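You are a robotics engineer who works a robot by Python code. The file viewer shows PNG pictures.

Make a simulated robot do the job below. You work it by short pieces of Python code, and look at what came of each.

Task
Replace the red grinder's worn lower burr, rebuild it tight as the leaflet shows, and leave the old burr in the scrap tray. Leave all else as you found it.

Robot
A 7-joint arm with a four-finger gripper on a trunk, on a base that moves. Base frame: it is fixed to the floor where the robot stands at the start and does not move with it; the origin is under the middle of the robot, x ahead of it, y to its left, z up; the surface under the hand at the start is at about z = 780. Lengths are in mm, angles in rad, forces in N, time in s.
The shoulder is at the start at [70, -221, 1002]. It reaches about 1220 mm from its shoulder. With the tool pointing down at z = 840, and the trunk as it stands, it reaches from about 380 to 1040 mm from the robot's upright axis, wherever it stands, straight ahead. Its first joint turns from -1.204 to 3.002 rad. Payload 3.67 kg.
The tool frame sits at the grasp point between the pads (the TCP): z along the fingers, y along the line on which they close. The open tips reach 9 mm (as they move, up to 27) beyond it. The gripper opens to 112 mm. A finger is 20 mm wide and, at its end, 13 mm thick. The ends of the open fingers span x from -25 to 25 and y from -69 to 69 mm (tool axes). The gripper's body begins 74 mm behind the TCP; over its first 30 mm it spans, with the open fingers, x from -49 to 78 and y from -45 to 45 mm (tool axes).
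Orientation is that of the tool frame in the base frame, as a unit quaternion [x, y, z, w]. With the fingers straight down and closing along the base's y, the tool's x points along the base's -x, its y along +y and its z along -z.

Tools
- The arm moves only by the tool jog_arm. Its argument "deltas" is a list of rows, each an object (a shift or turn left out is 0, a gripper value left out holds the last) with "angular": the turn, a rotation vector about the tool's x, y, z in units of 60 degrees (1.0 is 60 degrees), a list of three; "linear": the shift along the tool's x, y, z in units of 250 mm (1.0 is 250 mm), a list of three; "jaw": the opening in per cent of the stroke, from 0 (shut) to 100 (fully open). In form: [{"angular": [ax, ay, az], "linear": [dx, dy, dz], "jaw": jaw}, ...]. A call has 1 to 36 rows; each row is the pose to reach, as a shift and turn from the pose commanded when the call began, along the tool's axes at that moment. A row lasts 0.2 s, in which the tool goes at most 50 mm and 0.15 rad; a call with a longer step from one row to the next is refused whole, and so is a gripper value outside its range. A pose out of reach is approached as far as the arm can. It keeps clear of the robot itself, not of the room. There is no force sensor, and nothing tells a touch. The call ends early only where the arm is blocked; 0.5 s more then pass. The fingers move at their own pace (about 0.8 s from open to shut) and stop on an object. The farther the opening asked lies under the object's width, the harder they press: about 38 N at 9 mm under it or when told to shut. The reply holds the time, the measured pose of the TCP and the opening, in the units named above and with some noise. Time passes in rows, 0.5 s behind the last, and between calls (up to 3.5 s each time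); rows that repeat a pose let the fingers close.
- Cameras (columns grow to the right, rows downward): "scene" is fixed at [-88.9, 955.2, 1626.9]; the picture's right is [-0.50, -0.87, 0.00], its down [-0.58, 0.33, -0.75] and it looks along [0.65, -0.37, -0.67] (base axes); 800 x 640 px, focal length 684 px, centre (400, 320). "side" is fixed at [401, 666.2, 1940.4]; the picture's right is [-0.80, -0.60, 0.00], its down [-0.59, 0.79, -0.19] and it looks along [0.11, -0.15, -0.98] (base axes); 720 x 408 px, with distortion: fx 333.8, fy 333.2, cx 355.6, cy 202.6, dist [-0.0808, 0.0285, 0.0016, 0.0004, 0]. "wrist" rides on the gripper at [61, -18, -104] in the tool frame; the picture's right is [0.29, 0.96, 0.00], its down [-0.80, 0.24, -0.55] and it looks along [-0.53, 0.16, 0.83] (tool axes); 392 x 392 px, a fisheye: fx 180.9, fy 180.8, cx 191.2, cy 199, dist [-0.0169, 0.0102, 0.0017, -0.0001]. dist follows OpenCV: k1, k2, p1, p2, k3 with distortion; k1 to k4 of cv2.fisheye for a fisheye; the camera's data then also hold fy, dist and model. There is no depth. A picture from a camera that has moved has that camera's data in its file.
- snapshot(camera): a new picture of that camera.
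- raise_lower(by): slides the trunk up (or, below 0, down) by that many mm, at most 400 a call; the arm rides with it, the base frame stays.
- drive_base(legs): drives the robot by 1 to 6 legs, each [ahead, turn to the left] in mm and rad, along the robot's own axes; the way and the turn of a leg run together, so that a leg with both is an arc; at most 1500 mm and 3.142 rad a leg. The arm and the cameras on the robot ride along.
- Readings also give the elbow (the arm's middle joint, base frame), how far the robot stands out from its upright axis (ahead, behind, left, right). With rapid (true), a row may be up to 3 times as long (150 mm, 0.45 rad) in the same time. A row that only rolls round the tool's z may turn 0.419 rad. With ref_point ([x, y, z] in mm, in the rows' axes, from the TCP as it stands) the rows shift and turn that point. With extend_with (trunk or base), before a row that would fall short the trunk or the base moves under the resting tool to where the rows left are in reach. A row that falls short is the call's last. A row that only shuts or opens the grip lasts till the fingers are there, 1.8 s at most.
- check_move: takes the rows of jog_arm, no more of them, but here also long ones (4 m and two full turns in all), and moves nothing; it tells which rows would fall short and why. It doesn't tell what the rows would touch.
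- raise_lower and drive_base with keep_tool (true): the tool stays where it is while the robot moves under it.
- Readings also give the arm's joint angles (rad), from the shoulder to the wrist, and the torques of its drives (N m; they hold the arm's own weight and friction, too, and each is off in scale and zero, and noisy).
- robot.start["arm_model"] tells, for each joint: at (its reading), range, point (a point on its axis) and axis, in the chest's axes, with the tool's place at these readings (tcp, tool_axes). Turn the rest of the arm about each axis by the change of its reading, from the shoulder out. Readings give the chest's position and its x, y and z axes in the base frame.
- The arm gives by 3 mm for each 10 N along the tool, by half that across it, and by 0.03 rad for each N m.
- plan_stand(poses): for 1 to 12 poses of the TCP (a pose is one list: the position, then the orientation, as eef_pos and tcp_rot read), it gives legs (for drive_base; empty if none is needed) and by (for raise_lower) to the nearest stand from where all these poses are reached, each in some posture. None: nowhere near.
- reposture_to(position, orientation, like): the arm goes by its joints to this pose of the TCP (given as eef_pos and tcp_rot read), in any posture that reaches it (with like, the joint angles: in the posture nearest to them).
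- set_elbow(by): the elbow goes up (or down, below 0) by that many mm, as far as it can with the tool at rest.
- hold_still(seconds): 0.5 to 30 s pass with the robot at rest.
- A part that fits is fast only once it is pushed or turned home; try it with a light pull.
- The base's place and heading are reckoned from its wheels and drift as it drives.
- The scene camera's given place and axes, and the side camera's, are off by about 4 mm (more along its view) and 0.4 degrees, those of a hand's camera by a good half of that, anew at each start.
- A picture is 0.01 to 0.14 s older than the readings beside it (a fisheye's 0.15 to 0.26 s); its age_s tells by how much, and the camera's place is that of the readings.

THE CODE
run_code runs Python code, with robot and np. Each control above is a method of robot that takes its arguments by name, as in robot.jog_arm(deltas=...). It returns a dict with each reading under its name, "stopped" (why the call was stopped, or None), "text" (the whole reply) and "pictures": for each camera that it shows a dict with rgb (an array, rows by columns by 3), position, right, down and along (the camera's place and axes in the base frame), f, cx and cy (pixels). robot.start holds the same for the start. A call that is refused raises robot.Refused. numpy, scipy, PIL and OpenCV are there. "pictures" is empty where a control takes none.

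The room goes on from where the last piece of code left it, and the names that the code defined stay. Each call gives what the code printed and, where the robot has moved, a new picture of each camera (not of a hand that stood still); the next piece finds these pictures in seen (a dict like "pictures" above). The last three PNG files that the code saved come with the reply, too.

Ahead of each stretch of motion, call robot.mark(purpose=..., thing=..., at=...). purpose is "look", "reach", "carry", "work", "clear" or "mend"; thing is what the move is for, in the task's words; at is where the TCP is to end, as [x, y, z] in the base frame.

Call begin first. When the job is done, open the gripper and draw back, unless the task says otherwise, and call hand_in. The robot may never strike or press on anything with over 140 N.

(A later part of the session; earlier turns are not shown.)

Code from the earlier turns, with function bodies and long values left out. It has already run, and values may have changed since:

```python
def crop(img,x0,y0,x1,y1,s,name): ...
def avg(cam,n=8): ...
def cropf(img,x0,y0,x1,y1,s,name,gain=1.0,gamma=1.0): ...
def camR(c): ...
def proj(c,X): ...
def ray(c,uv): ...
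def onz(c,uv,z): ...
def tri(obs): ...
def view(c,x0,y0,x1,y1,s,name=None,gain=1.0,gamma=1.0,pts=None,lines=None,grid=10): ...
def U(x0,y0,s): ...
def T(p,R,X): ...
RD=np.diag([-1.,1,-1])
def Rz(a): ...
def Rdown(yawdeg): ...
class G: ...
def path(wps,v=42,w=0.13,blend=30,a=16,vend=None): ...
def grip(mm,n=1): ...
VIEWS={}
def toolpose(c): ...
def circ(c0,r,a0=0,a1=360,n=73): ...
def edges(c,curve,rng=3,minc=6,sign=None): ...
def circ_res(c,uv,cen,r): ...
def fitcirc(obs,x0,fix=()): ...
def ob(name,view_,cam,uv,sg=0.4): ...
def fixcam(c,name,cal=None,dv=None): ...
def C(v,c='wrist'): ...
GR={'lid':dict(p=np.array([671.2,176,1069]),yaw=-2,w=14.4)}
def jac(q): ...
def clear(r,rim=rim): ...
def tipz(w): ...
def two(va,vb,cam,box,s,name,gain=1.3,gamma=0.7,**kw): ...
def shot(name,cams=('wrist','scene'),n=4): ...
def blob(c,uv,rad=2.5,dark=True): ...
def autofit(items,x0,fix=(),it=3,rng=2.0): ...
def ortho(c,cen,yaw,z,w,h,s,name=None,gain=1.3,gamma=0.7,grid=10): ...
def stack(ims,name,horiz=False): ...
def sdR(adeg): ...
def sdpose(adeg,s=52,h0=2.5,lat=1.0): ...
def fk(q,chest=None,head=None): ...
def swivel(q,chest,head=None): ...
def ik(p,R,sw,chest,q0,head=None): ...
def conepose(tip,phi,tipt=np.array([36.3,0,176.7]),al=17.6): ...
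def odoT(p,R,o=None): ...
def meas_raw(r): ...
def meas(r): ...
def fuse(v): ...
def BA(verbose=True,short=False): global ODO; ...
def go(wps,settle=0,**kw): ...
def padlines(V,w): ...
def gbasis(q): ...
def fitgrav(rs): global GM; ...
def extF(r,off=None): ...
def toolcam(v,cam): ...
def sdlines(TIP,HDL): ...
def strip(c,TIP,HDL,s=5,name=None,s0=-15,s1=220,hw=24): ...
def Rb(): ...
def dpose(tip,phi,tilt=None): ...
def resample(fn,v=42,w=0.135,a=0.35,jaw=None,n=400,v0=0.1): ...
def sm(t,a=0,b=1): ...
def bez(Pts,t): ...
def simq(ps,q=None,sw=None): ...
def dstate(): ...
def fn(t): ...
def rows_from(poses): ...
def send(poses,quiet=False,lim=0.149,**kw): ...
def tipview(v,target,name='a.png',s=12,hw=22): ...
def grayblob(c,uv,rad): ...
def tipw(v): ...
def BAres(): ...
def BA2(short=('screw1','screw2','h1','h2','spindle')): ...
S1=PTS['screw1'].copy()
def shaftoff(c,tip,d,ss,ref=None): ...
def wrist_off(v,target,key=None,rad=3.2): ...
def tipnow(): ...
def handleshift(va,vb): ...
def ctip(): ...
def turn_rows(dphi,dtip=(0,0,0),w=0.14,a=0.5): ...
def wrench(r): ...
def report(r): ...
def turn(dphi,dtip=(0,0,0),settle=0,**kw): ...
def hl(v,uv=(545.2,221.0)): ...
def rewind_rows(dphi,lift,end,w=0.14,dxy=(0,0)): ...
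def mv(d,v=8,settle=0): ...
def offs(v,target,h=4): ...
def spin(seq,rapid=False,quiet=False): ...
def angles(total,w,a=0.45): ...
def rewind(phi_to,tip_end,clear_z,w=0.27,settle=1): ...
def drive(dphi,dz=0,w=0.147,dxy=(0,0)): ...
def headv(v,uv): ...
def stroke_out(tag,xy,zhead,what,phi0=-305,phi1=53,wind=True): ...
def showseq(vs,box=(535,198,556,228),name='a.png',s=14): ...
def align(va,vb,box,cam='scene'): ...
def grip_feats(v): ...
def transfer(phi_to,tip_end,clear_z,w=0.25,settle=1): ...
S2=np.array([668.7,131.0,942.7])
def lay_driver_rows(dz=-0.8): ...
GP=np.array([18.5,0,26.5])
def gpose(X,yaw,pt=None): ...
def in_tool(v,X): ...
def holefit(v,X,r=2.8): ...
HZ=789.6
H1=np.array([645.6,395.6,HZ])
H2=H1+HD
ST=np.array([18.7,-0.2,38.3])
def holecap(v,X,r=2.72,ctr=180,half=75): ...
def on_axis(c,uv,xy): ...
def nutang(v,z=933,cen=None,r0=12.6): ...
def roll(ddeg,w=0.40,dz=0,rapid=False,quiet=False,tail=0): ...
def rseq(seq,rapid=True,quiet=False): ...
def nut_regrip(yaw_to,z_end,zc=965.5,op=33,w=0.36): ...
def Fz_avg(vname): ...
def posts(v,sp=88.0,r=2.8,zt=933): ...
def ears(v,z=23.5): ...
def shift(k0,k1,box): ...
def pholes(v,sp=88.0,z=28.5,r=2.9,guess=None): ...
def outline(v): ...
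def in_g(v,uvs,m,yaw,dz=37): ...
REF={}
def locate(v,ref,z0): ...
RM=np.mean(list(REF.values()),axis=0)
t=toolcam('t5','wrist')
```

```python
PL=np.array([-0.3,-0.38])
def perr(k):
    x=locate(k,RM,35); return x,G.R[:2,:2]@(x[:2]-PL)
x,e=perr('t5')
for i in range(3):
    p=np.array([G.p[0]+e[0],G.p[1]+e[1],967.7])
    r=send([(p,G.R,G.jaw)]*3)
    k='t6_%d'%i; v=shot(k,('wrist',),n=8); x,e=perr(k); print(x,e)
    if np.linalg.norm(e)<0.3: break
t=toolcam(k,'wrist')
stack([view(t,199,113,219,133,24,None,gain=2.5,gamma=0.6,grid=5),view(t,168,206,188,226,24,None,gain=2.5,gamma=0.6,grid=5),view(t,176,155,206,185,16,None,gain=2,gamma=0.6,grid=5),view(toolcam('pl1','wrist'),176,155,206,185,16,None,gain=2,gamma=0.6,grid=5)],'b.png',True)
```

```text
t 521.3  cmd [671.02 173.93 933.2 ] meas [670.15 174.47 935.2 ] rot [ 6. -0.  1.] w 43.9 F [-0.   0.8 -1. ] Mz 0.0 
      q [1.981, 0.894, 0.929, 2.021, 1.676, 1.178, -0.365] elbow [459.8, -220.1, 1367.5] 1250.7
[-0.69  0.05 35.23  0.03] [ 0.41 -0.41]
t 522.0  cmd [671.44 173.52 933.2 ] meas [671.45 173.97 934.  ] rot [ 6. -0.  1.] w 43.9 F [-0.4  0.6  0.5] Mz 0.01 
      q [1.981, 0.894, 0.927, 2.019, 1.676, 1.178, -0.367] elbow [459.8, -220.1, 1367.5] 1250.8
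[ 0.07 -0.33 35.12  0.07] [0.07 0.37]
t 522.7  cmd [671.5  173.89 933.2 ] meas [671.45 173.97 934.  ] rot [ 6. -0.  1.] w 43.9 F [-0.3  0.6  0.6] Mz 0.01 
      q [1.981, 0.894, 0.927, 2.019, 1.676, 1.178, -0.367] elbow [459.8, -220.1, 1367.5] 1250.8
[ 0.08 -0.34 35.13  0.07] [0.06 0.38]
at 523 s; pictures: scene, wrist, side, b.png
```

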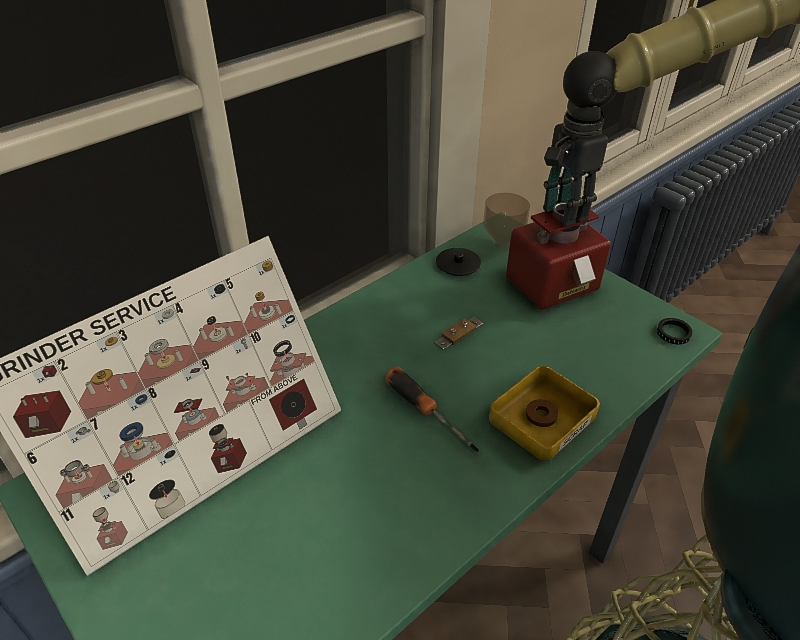

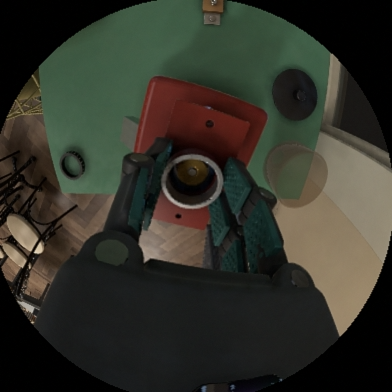

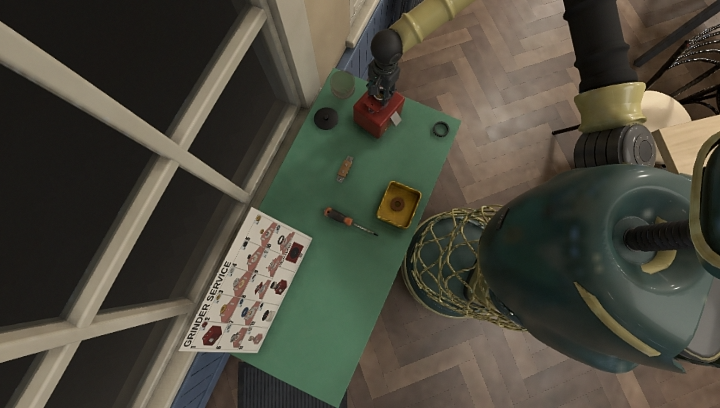

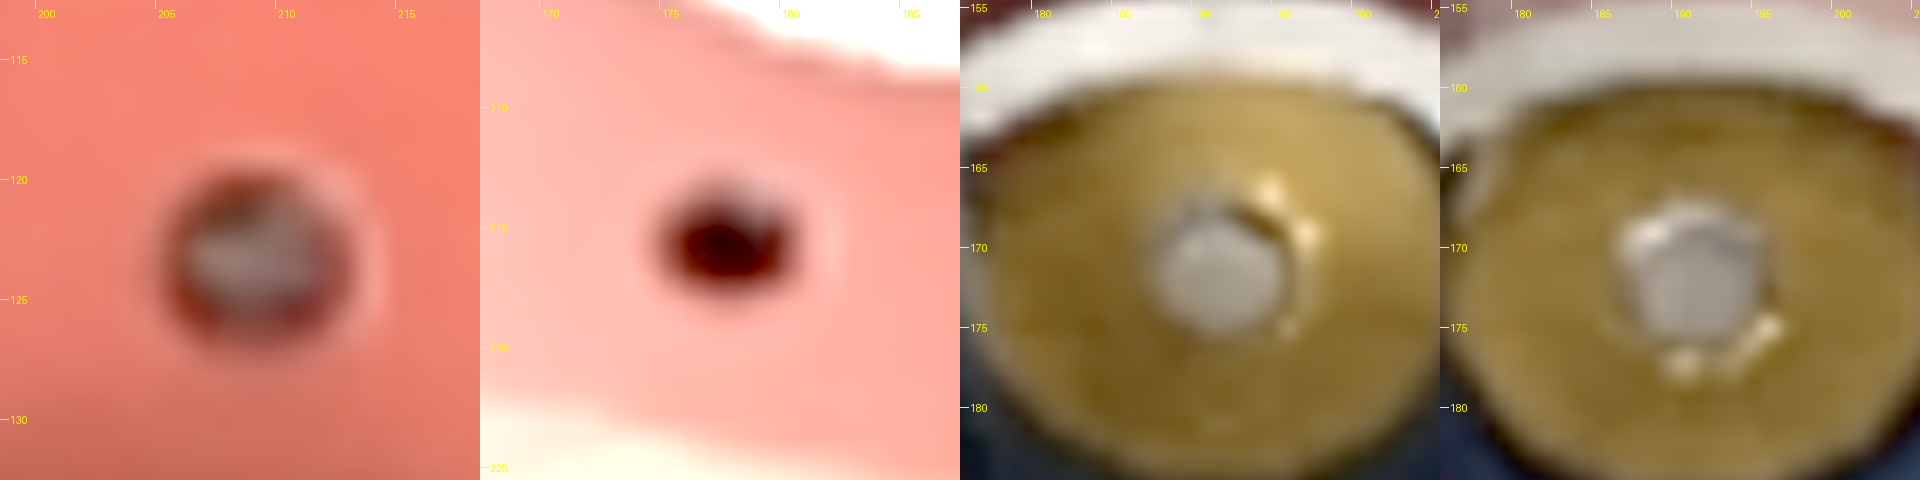

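```python
robot.mark(purpose='clear',thing='top plate',at=[671.5,173.9,1000])
G.cp=np.array([0,0,26.])
r=grip(55,2)
v=shot('t7',('wrist','scene'),n=8); print(pholes('t7')); print(locate('t7',RM,35))
t=toolcam('t7','wrist'); print('neck',autofit([(t,0,360)],[-0.5,0,15,23.2],fix=(2,),rng=2.0))
def yawof(R): M=R@RD.T; return np.degrees(np.arctan2(M[1,0],M[0,0]))
for k in ('s1','s2'): print(k,GR[k]['p'],yawof(GR[k]['R']),GR[k]['p']+GR[k]['R']@GP,GR[k]['park'],yawof(GR[k]['parkR']),GR[k]['park']+GR[k]['parkR']@GP)
print(GP,ST,H1,H2,HZ)
for H in (H1,H2):
    print(autofit([(C(k),0,360) for k in ('n10','m1','w5','w4','c4','c5')],[*H[:2],796,4.6],rng=1.5))
ims=[ortho(C(k),(642.4,410.2),0,796,40,60,10,None) for k in ('m1','w5','c5','b1')]
stack(ims,'a.png',True)
```

```text
t 523.5  cmd [671.5  173.89 941.7 ] meas [671.42 173.16 940.7 ] rot [7. 1. 1.] w 54.2 F [-0.6  0.1  0.1] Mz 0.06 
      q [1.981, 0.894, 0.927, 2.019, 1.676, 1.176, -0.367] elbow [459.8, -220.1, 1367.5] 1250.7
   [44.27 -0.6  28.5   2.95] 0.12 [60]
   [-43.8   -0.66  28.5    2.66] 0.15 [60]
(array([ 0.28, -0.65, 28.39]), 0.04, array([[ 44.28,  -0.62,  28.39],
       [-43.72,  -0.68,  28.39]]))
[ 0.62 -0.64 34.7   0.06]
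neck (array([ 0.04, -0.4 , 15.  , 23.21]), 0.13, [60])
s1 [684.21 232.34 969.1 ] 50.00000000000001 [672.31 218.17 942.6 ] [658.49 428.09 819.9 ] 12.000000000000004 [640.4  424.24 793.4 ]
s2 [678.81 114.35 968.9 ] -55.0 [668.2 129.5 942.4] [663.74 399.47 820.1 ] 12.000000000000004 [645.64 395.62 793.6 ]
[18.5  0.  26.5] [18.7 -0.2 38.3] [645.6 395.6 789.6] [638.99 424.86 789.6 ] 789.6
(array([645.61, 395.88, 795.91,   3.49]), 0.64, [52, 52, 55, 55, 36, 51])
(array([638.96, 424.96, 795.5 ,   3.68]), 0.73, [50, 27, 42, 32, 49, 39])
at 524 s; pictures: scene, wrist, side, a.png
```

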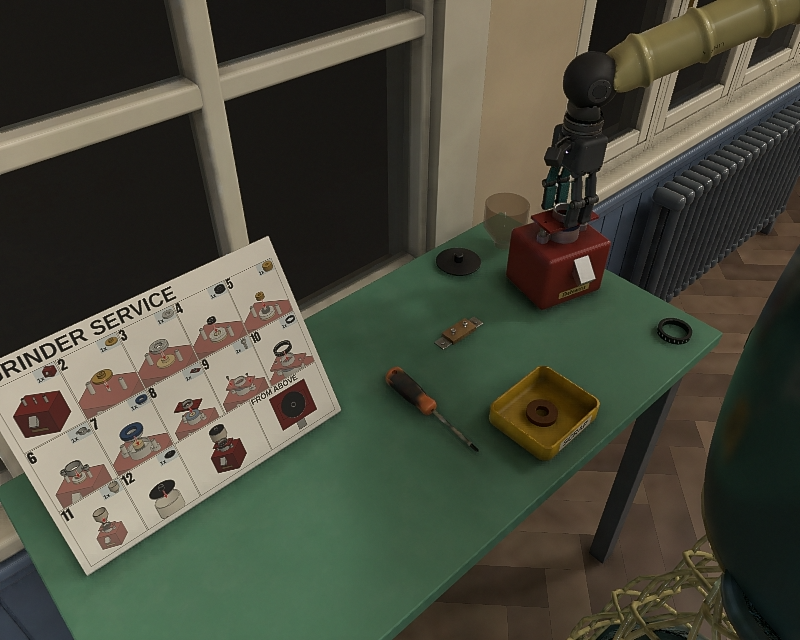

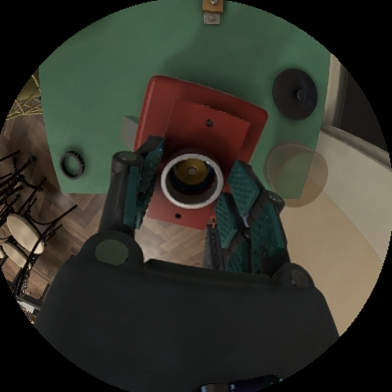

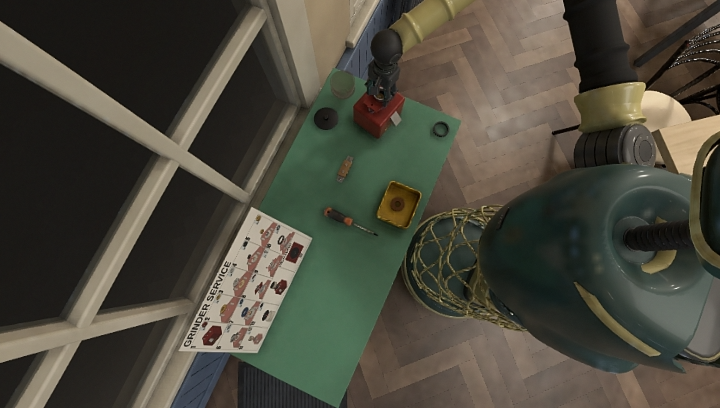

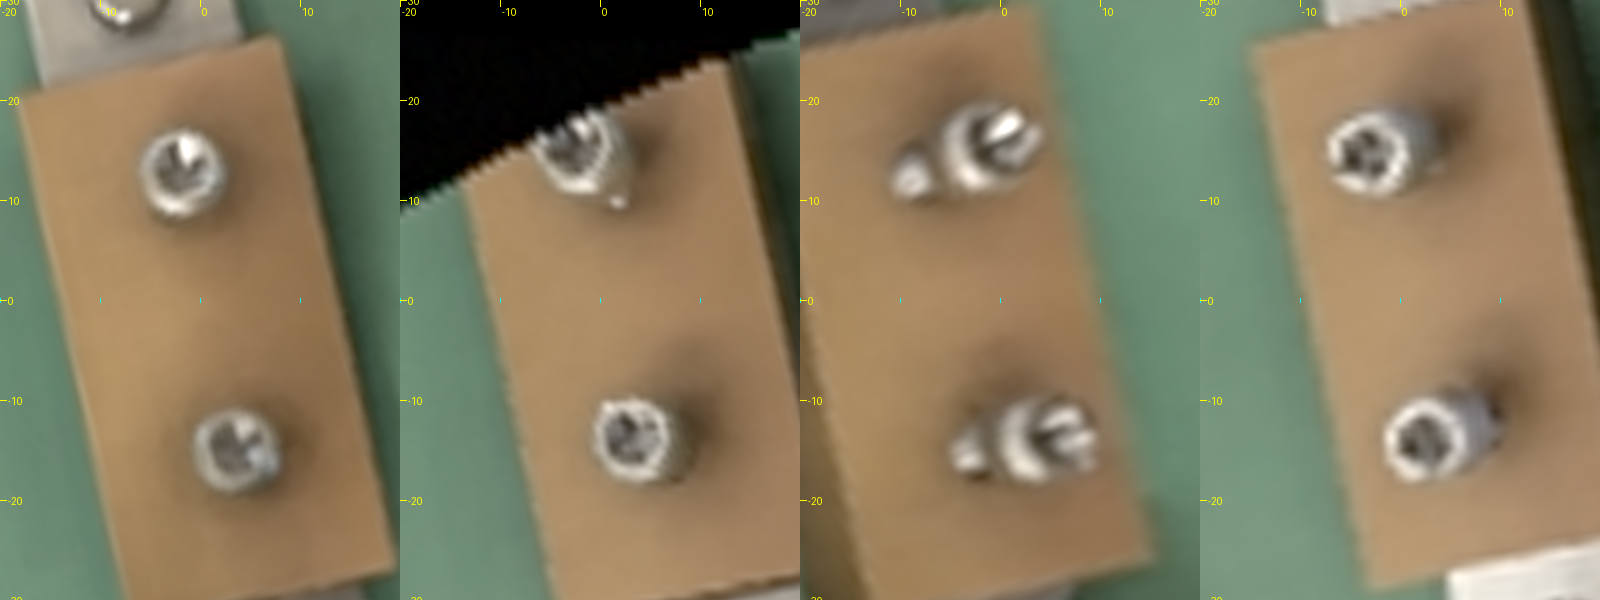

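```python
G.cp=GP.copy()
pg,Rg=gpose([645.6,395.6,793.3],12)
robot.mark(purpose='reach',thing='plate screw',at=pg.tolist())
r=go([((671.5,173.9,1003),None,55,20),((668,300,1003),Rdown(-45),30),((*pg[:2],950),Rdown(0),17),((*pg[:2],870),Rg,17),(pg+[0,0,8],Rg,17,16)],blend=22,settle=2); G.yaw=12
v=shot('k1',('wrist','scene'),n=8)
c=C('k1'); x=autofit([(c,0,360)],[645.6,395.6,797,4.4],fix=(2,),rng=1.5); print(x,in_tool('k1',x[0][:3]))
print([k for k in VIEWS if k[:2] in('p1','p2','h1','h2','s1','s2')])
view(c,170,125,230,175,14,'a.png',gain=1.4,gamma=0.7,lines=[circ(x[0][:3],x[0][3])],grid=5)
```

```text
t 528.2  cmd [645.6 395.6 801.3] meas [645.44 395.92 800.93] rot [ 6.  3. -3.] w 16.7 F [-0.3 -0.1 -0.1] Mz 0.08 
      q [1.674, 0.454, 1.025, 1.805, 1.548, 1.058, -1.874] elbow [586.3, -14.8, 1282.1] 1253.7
(array([646.48, 395.26, 797.  ,   3.72]), 0.54, [53]) [17.31 -0.55 29.85]
['s1a', 's1b', 's1c', 's1d', 's1e', 's1f', 's1g', 's1h', 's1i', 's1j', 's1k', 's1l', 's1me', 's1m', 's1ne', 's1n', 's1oe', 's1o', 's1pe', 's1p', 's1qe', 's1q', 's2a', 's2b', 's2ce', 's2c', 's2de', 's2d', 's2ee', 's2e', 's2fe', 's2f', 's2ge', 's2g', 's2he', 's2h', 'p1a', 'p1b', 'p1c', 'p1d', 'h2a', 'h2b', 'h2c', 'h2d', 'h2e', 'h2f', 'p2a', 'p2b', 'p2c', 'p2d', 'h1a', 'h1b', 'h1c', 'h1d']
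at 528 s; pictures: scene, wrist, side, a.png
```

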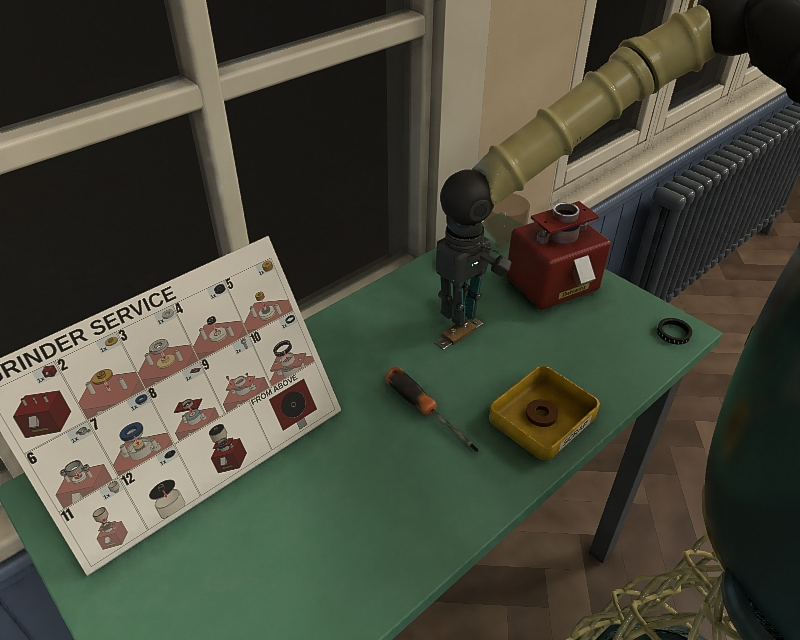

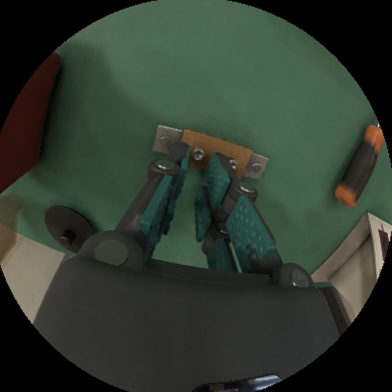

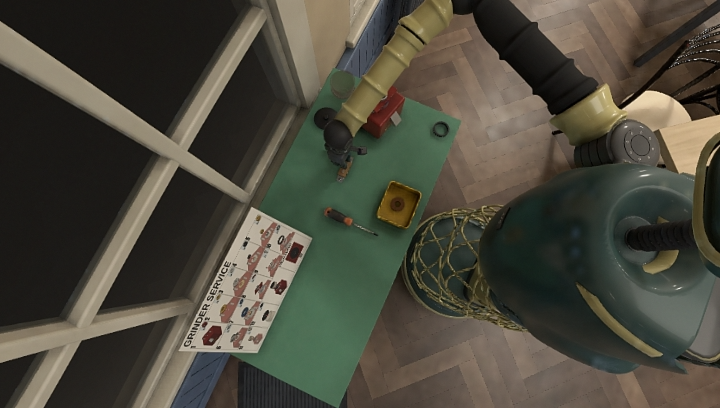

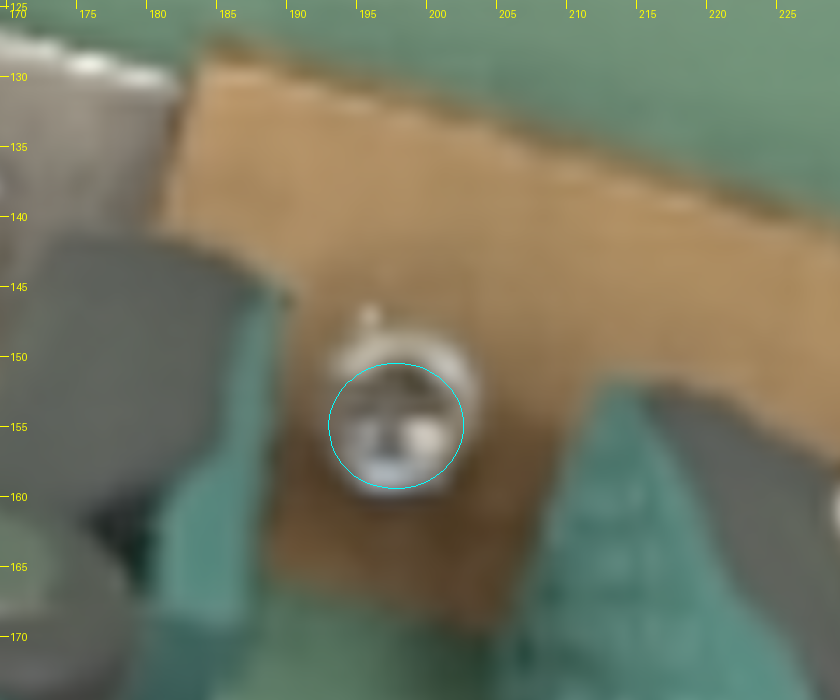

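```python
r=go([(pg+[0.3,-0.2,0],None,None)],v=6)
r=grip(3)
v=shot('k2',('wrist',),n=6)
robot.mark(purpose='carry',thing='plate screw',at=gpose([668.8,130.8,942.5],-55)[0].tolist())
r=mv((0,0,22),v=8,settle=1)
v=shot('k3',('wrist','scene'),n=8)
stack([view(C(k),180,135,220,175,12,None,gain=1.4,gamma=0.7,grid=5) for k in ('k2','k3','p2d','h1a')],'a.png',True)
view(C('k3','scene'),435,290,485,340,16,'b.png',gain=1.5,gamma=0.7)
```

```text
t 529.0  cmd [645.9 395.4 793.3] meas [645.03 395.93 793.39] rot [4. 0. 5.] w 16.7 F [ 0.1  0.  -0.5] Mz -0.03 
      q [1.663, 0.449, 1.019, 1.796, 1.541, 1.051, -1.883] elbow [588.1, -11.4, 1282.6] 1253.6
t 529.6  cmd [645.9 395.4 793.3] meas [645.18 394.87 794.03] rot [6. 3. 5.] w 8.9 F [-0.2  0.3  0.3] Mz 0.0 
      q [1.665, 0.449, 1.019, 1.796, 1.543, 1.051, -1.885] elbow [584.4, -11.3, 1277.9] 1253.6
t 530.8  cmd [645.9 395.4 815.3] meas [645.37 395.18 816.53] rot [6. 3. 5.] w 8.9 F [ 0.2 -0.3 -0.3] Mz 0.01 
      q [1.691, 0.463, 1.04, 1.817, 1.564, 1.079, -1.887] elbow [582.5, -21.0, 1291.3] 1250.2
at 531 s; pictures: scene, wrist, side, a.png, b.png
```

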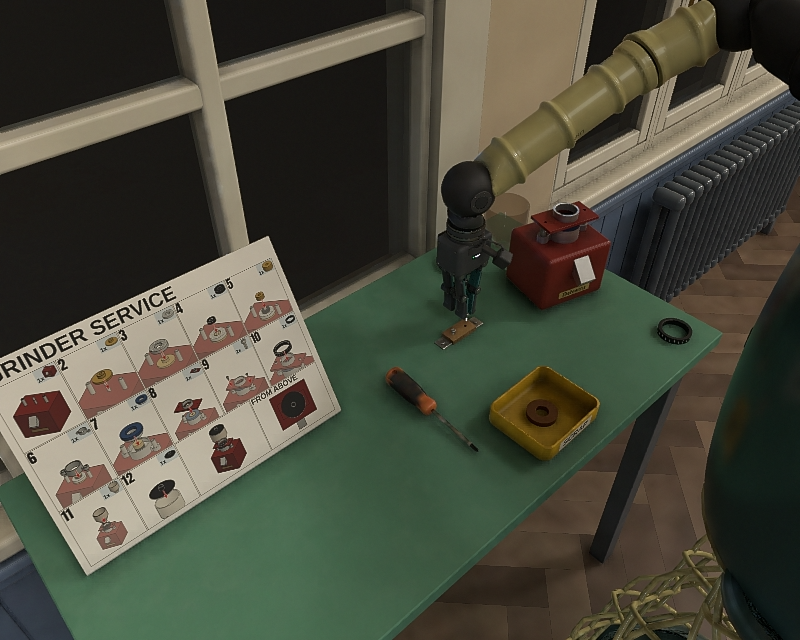

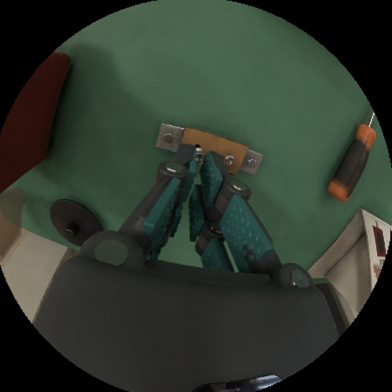

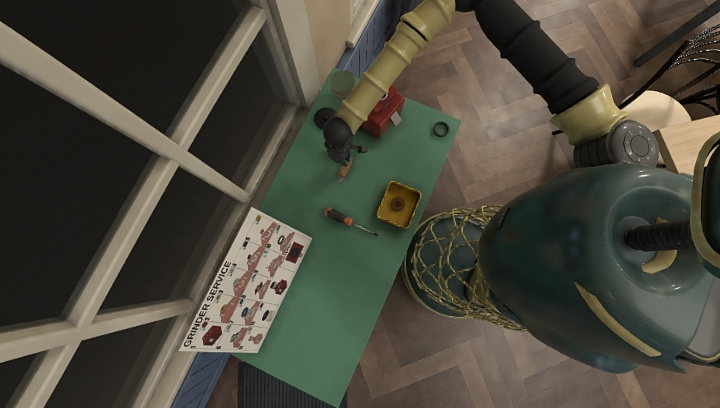

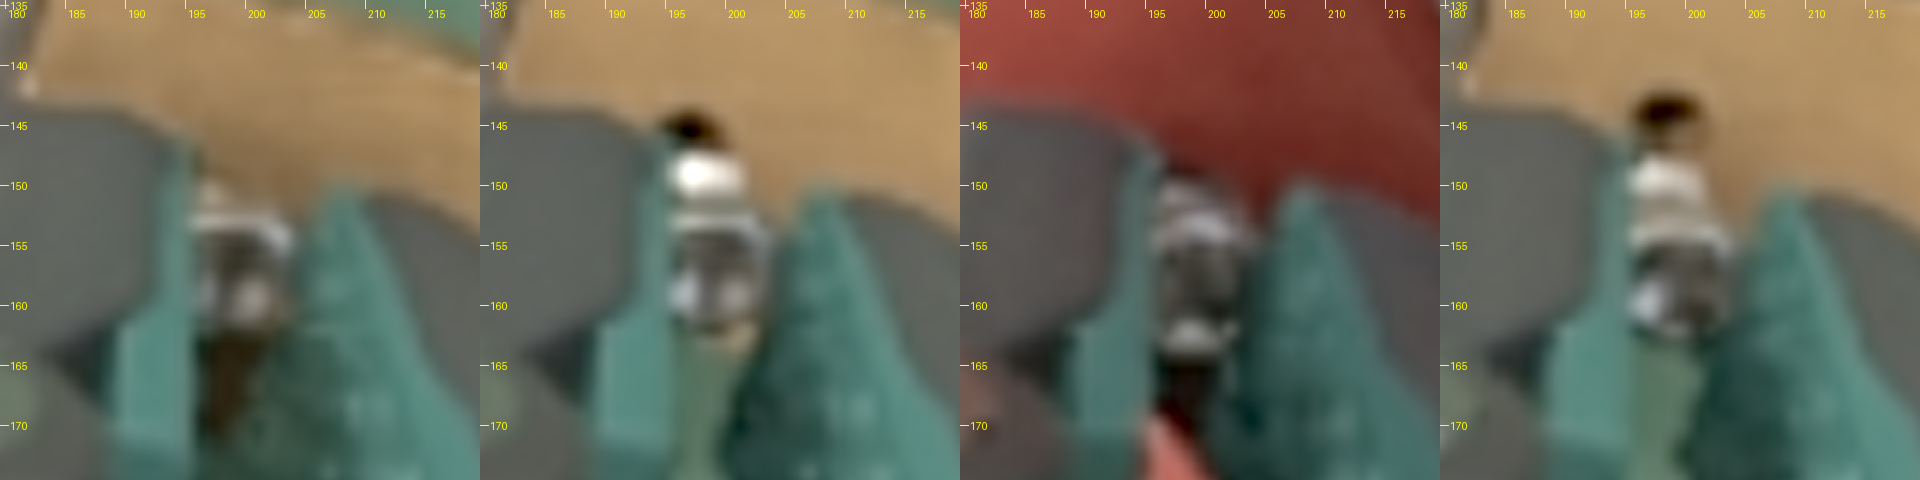

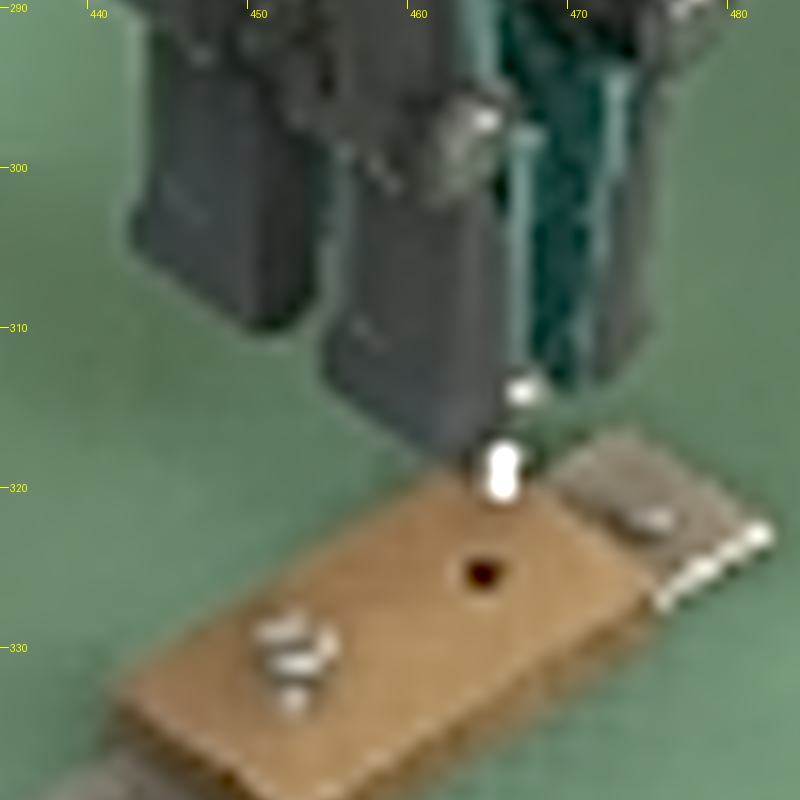

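```python
ST=np.array([19.2,-0.2,38.6]); G.cp=ST.copy()
ph,Rh=gpose([668.6,130.6,951.5],-55,ST)
p0=G.p.copy()
r=go([((*p0[:2],900),None,None),((668,330,1010),Rdown(-5),None),((676,170,1015),Rdown(-45),None),((*ph[:2],1010),Rh,None),(ph,Rh,None,14)],blend=25,settle=2); G.yaw=-55
v=shot('k4',('wrist','scene'),n=8)
c=C('k4'); x=holefit('k4',np.array([668.6,130.6,939.5])); print(x,in_tool('k4',x[0][:3]))
stack([view(C(k),180,130,220,175,14,None,gain=1.6,gamma=0.7,grid=5) for k in ('k4',)]+[view(c,180,130,220,175,14,None,gain=1.6,gamma=0.7,grid=5,lines=[circ(x[0][:3],x[0][3])])],'a.png',True)
view(C('k4','scene'),560,180,610,230,16,'b.png',gain=1.5,gamma=0.7)
```

```text
t 534.2  cmd [668.6 130.6 951.5] meas [668.33 130.   952.12] rot [-1.  3. -3.] w 8.9 F [ 0.2 -0.2 -1.1] Mz 0.05 
      q [2.007, 1.005, 0.944, 2.009, 1.682, 1.251, -1.127] elbow [421.3, -262.4, 1356.8] 1251.2
(array([667.58, 129.32, 939.5 ,   1.95]), 0.3, [60]) [18.68 -0.71 50.79]
at 534 s; pictures: scene, wrist, side, a.png, b.png
```

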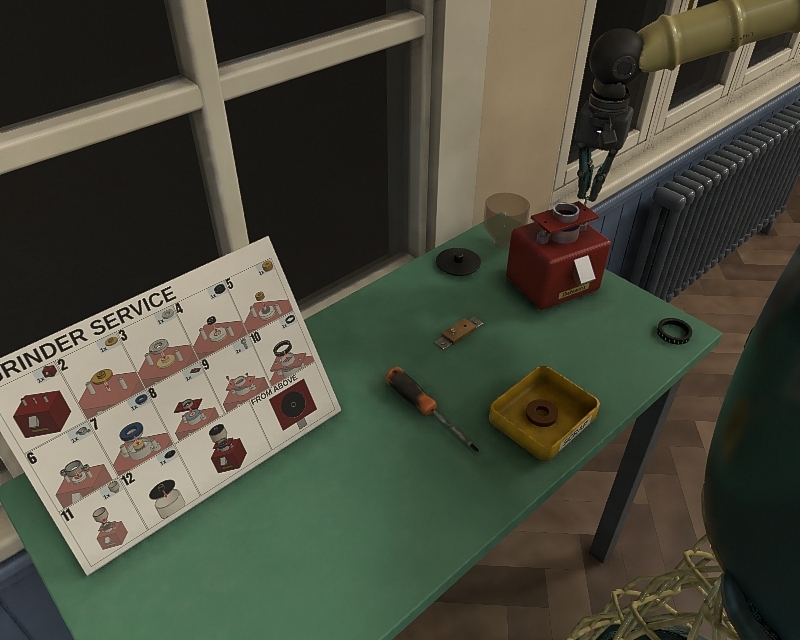

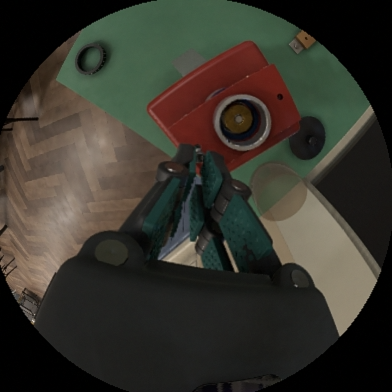

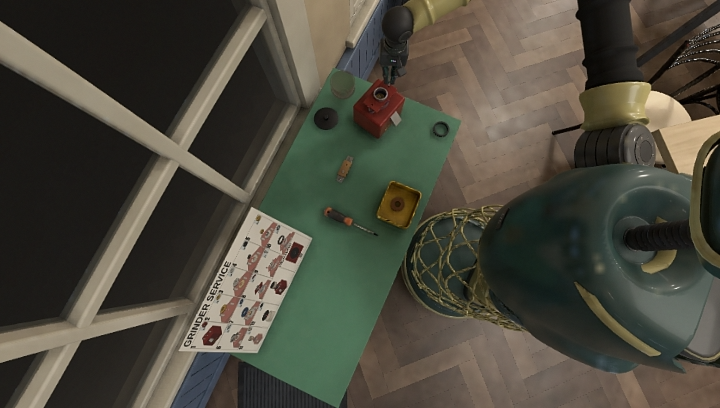

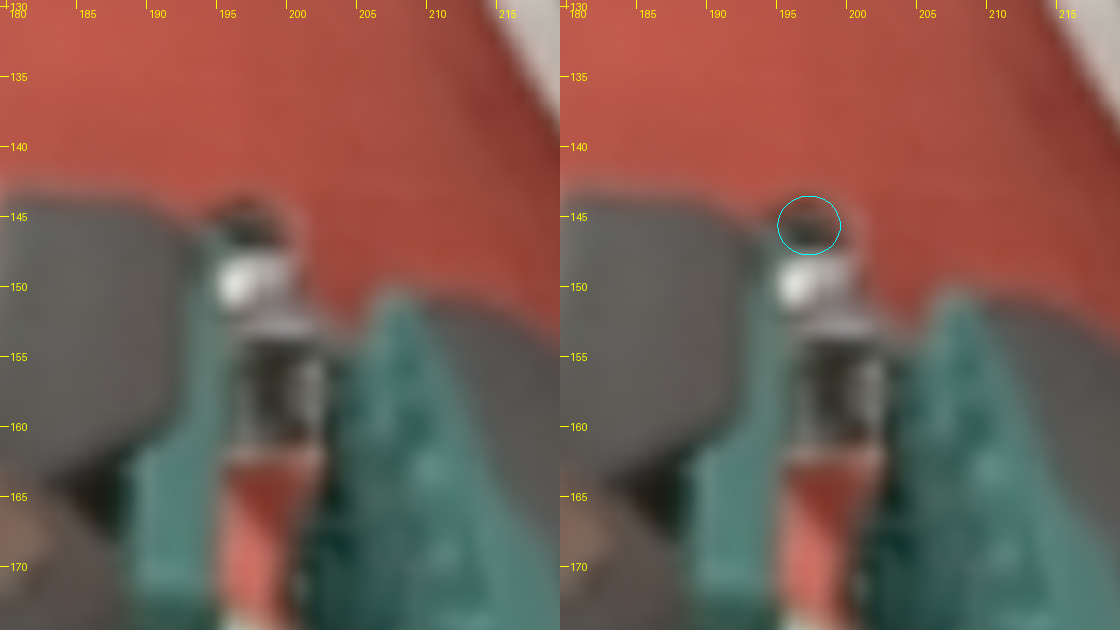

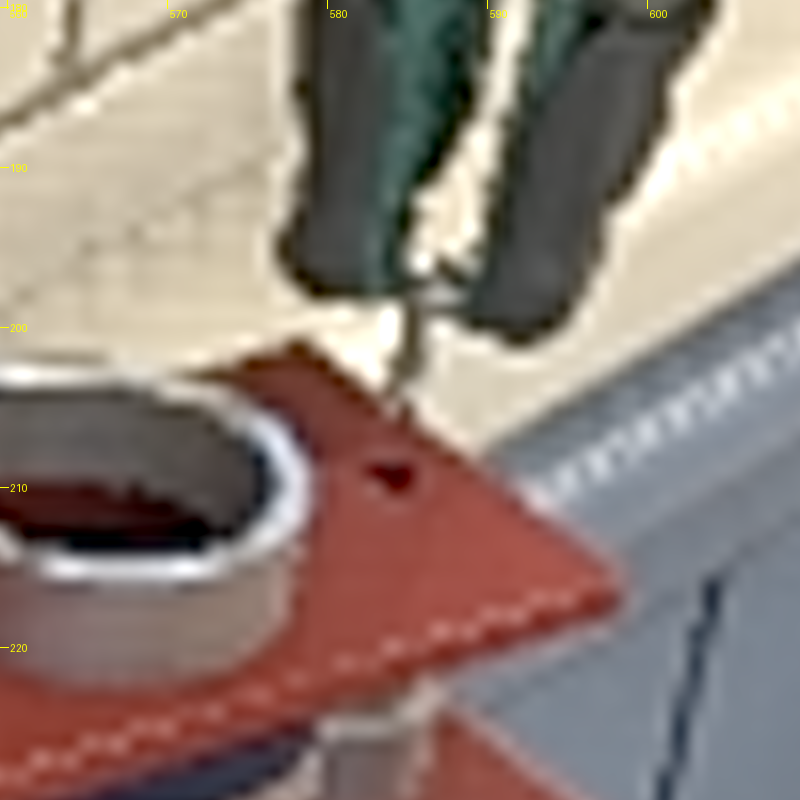

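```python
def hole_est(v,near,far):
    c=C(v); t=toolcam(v,'wrist')
    nk=autofit([(c,0,360)],[670,174.3,953,23.2],fix=(3,),rng=2.5); dz=nk[0][2]-953
    nk2=autofit([(c,0,360)],[670,174.3,953,23.2],fix=(2,),rng=2.5)
    out={}
    for lab,n_,d in (('z from neck',nk,dz),('z from arm',nk2,0)):
        try:
            f=holefit(v,np.array([*far[:2],939.5+d])); u=n_[0][:2]-f[0][:2]; L=np.linalg.norm(u); h=n_[0][:2]+44*u/L
            print(lab,n_,'far',f,'L',L.round(2),'-> hole',in_tool(v,[*h,939.5+d]).round(2))
        except Exception as e: print(e)
    z=in_tool(v,[*near[:2],939.5])[2]
    print('arc',autofit([(t,-60,90)],[18.3,-0.5,z,2.8],fix=(2,3),rng=1.2))
def shank(v,z=38.6):
    t=toolcam(v,'wrist'); print('shank',autofit([(t,-50,80)],[19.0,-0.2,z,2.4],fix=(2,3),rng=1.2),'head',autofit([(t,-50,50)],[19.0,-0.2,26,4.6],fix=(2,3),rng=1.2))
hole_est('k4',S2,S1)
for k in ('k3','k4','h1a','h1b','h1c'): shank(k)
print([ (k,VIEWS[k]['pt'].round(1)) for k in ('p2a','p2b','p2c','p2d','h1a','h1b','h1c','h1d')])
for k in ('p2b','p2c','p2d'): hole_est(k,S2,S1)
```

```text
z from neck (array([670.26, 172.58, 953.72,  23.2 ]), 0.42, [59]) far (array([671.77, 216.5 , 940.22,   2.81]), 0.06, [60]) L 43.95 -> hole [17.42 -0.16 50.07]
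z from arm (array([670.48, 172.68, 953.  ,  23.32]), 0.42, [59]) far (array([671.97, 216.8 , 939.5 ,   2.83]), 0.06, [60]) L 44.15 -> hole [17.36  0.1  50.79]
arc (array([17.57, -1.09, 50.79,  2.8 ]), 0.16, [25])
shank (array([18.48, -0.17, 38.6 ,  2.4 ]), 0.12, [21]) head (array([17.83, -1.1 , 26.  ,  4.6 ]), 0.16, [13])
shank (array([18.13, -0.79, 38.6 ,  2.4 ]), 0.18, [21]) head (array([17.84, -0.21, 26.  ,  4.6 ]), 0.49, [12])
shank (array([18.19,  0.02, 38.6 ,  2.4 ]), 0.16, [21]) head (array([19.25, -1.82, 26.  ,  4.6 ]), 0.3, [16])
shank (array([18.08, -0.1 , 38.6 ,  2.4 ]), 0.22, [21]) head (array([19.17, -2.  , 26.  ,  4.6 ]), 0.27, [16])
shank (array([18.29,  0.01, 38.6 ,  2.4 ]), 0.02, [3]) head (array([18.25, -1.36, 26.  ,  4.6 ]), 0.27, [16])
[('p2a', array([679.8, 116.8, 983.5])), ('p2b', array([678.3, 113.6, 967.7])), ('p2c', array([679.1, 115.1, 968.6])), ('p2d', array([678.9, 113.5, 972.4])), ('h1a', array([666.2, 399.6, 840.1])), ('h1b', array([665.1, 400.2, 831.2])), ('h1c', array([664.6, 399.8, 819.2])), ('h1d', array([663.6, 400.3, 820.9]))]
z from neck (array([670.23, 173.61, 950.87,  23.2 ]), 0.17, [60]) far (array([671.34, 217.59, 937.37,   2.79]), 0.08, [60]) L 43.99 -> hole [18.26  1.56 30.43]
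z from arm (array([669.47, 173.23, 953.  ,  22.79]), 0.17, [60]) far (array([670.64, 216.55, 939.5 ,   2.74]), 0.08, [60]) L 43.33 -> hole [18.44  0.67 28.31]
arc (array([17.76, -0.53, 28.32,  2.8 ]), 0.51, [20])
z from neck (array([670.87, 174.08, 953.13,  23.2 ]), 0.17, [60]) far (array([672.13, 217.91, 939.63,   2.87]), 0.08, [60]) L 43.85 -> hole [17.61  0.69 29.1 ]
z from arm (array([670.91, 174.1 , 953.  ,  23.22]), 0.17, [60]) far (array([672.18, 217.97, 939.5 ,   2.88]), 0.08, [60]) L 43.89 -> hole [17.6   0.74 29.22]
arc (array([17.37,  0.46, 29.23,  2.8 ]), 0.07, [23])
z from neck (array([670.66, 173.26, 952.76,  23.2 ]), 0.15, [60]) far (array([671.94, 217.16, 939.26,   2.81]), 0.09, [60]) L 43.93 -> hole [18.2   1.2  33.24]
z from arm (array([670.58, 173.22, 953.  ,  23.16]), 0.15, [60]) far (array([671.87, 217.05, 939.5 ,   2.8 ]), 0.09, [60]) L 43.85 -> hole [18.22  1.1  33.01]
arc (array([17.54, -0.5 , 33.02,  2.8 ]), 0.31, [25])
at 534 s; pictures: none, as the robot has not moved
```

```python
r=go([(G.p+[-0.2,-0.9,-9],None,None)],v=6,settle=2)
v=shot('k5',('wrist','scene'),n=8)
hole_est('k5',S2,S1); shank('k5')
stack([view(C(k),180,130,220,175,14,None,gain=1.6,gamma=0.7,grid=5) for k in ('k5','p2d')],'a.png',True)
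view(C('k5','scene'),565,185,605,225,20,'b.png',gain=1.5,gamma=0.7)
```

```text
t 535.1  cmd [668.4 129.7 942.5] meas [667.43 129.9  942.02] rot [-1.  3. -3.] w 8.9 F [-0.  -0.1 -0.6] Mz -0.05 
      q [1.997, 1.004, 0.937, 2.007, 1.67, 1.239, -1.126] elbow [421.6, -260.9, 1355.4] 1251.2
z from neck (array([669.98, 174.06, 952.31,  23.2 ]), 0.47, [59]) far (array([671.51, 217.87, 938.81,   2.78]), 0.06, [60]) L 43.84 -> hole [18.4   0.84 41.29]
z from arm (array([669.76, 173.96, 953.  ,  23.08]), 0.47, [59]) far (array([671.31, 217.56, 939.5 ,   2.77]), 0.06, [60]) L 43.63 -> hole [18.45  0.58 40.6 ]
arc (array([17.28, -0.41, 40.6 ,  2.8 ]), 0.33, [23])
Traceback (most recent call last):
  File "code156", line 14, in shank
    t=toolcam(v,'wrist'); print('shank',autofit([(t,-50,80)],[19.0,-0.2,z,2.4],fix=(2,3),rng=1.2),'head',autofit([(t,-50,50)],[19.0,-0.2,26,4.6],fix=(2,3),rng=1.2))
                                                                                                         ~~~~~~~^^^^^^^^^^^^^^^^^^^^^^^^^^^^^^^^^^^^^^^^^^^^^^^^^^^
  File "code28", line 8, in autofit
    x,e=fitcirc(obs,x,fix)
        ~~~~~~~^^^^^^^^^^^
  File "code8", line 36, in fitcirc
    s=least_squares(f,x0[fr],loss='soft_l1',f_scale=0.3); x=x0.copy(); x[fr]=s.x
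  File "code8", line 35, in f
    return np.concatenate([circ_res(c,uv,x[:3],x[3]) for c,uv in obs])
           ~~~~~~~~~~~~~~^^^^^^^^^^^^^^^^^^^^^^^^^^^^^^^^^^^^^^^^^^^^^
ValueError: need at least one array to concatenate
at 535 s; pictures: scene, wrist, side
```

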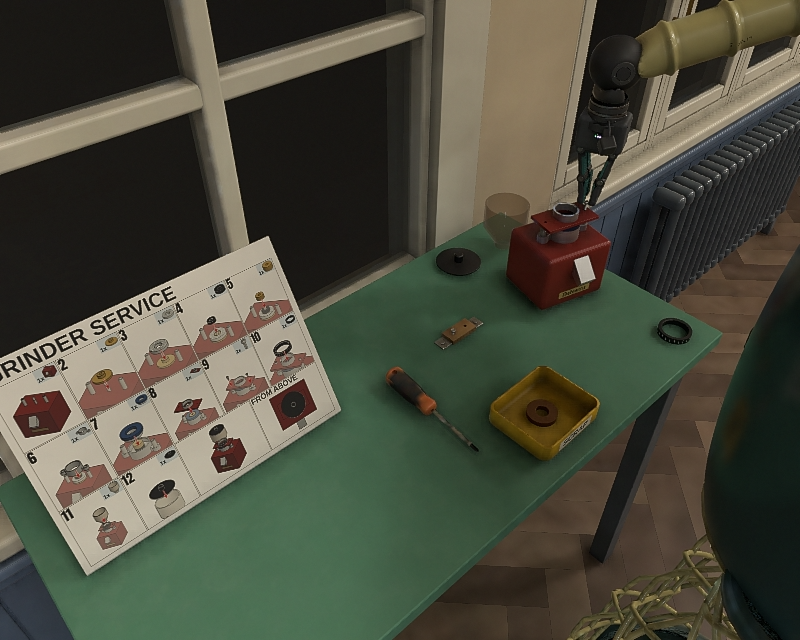

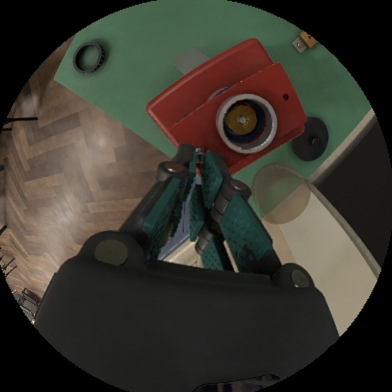

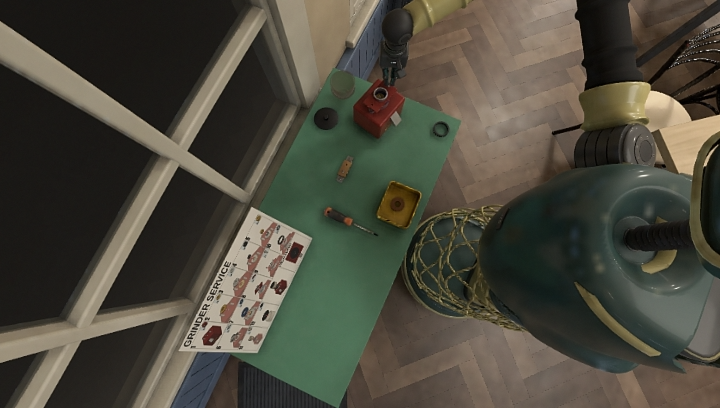

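```python
robot.mark(purpose='work',thing='plate screw',at=[*G.p[:2],969])
for dz in (-5,-5,-2.5):
    r=mv((0,0,dz),v=3,settle=0)
    if wrench(r)[2]>2.0: break
v=shot('k6',('wrist','scene'),n=8); print(G.p)
stack([view(C(k),180,130,220,175,14,None,gain=1.6,gamma=0.7,grid=5) for k in ('k5','k6','p2c')],'a.png',True)
stack([view(C(k,'scene'),565,185,605,225,15,None,gain=1.5,gamma=0.7) for k in ('k5','k6','p2c')],'b.png',True)
```

```text
t 535.8  cmd [668.4 129.7 937.5] meas [666.73 128.3  936.32] rot [-1.  3. -3.] w 8.9 F [-0.3  0.1 -1.4] Mz -0.06 
      q [1.991, 1.004, 0.934, 2.007, 1.665, 1.23, -1.126] elbow [423.6, -260.2, 1355.4] 1251.2
t 536.6  cmd [668.4 129.7 932.5] meas [667.96 129.74 932.75] rot [ 0.  4. -3.] w 8.9 F [ 0.3  2.1 -1.6] Mz 0.11 
      q [1.986, 1.002, 0.93, 2.005, 1.662, 1.223, -1.122] elbow [425.2, -261.7, 1352.0] 1249.7
t 537.1  cmd [668.4 129.7 930. ] meas [668.34 130.92 931.9 ] rot [ 5.  2. -1.] w 8.9 F [0.7 4.  4.2] Mz -0.08 
      q [1.984, 1.002, 0.93, 2.004, 1.66, 1.22, -1.124] elbow [425.2, -261.7, 1352.0] 1250.8
[679.58 114.09 968.6 ]
at 537 s; pictures: scene, wrist, side, a.png, b.png
```

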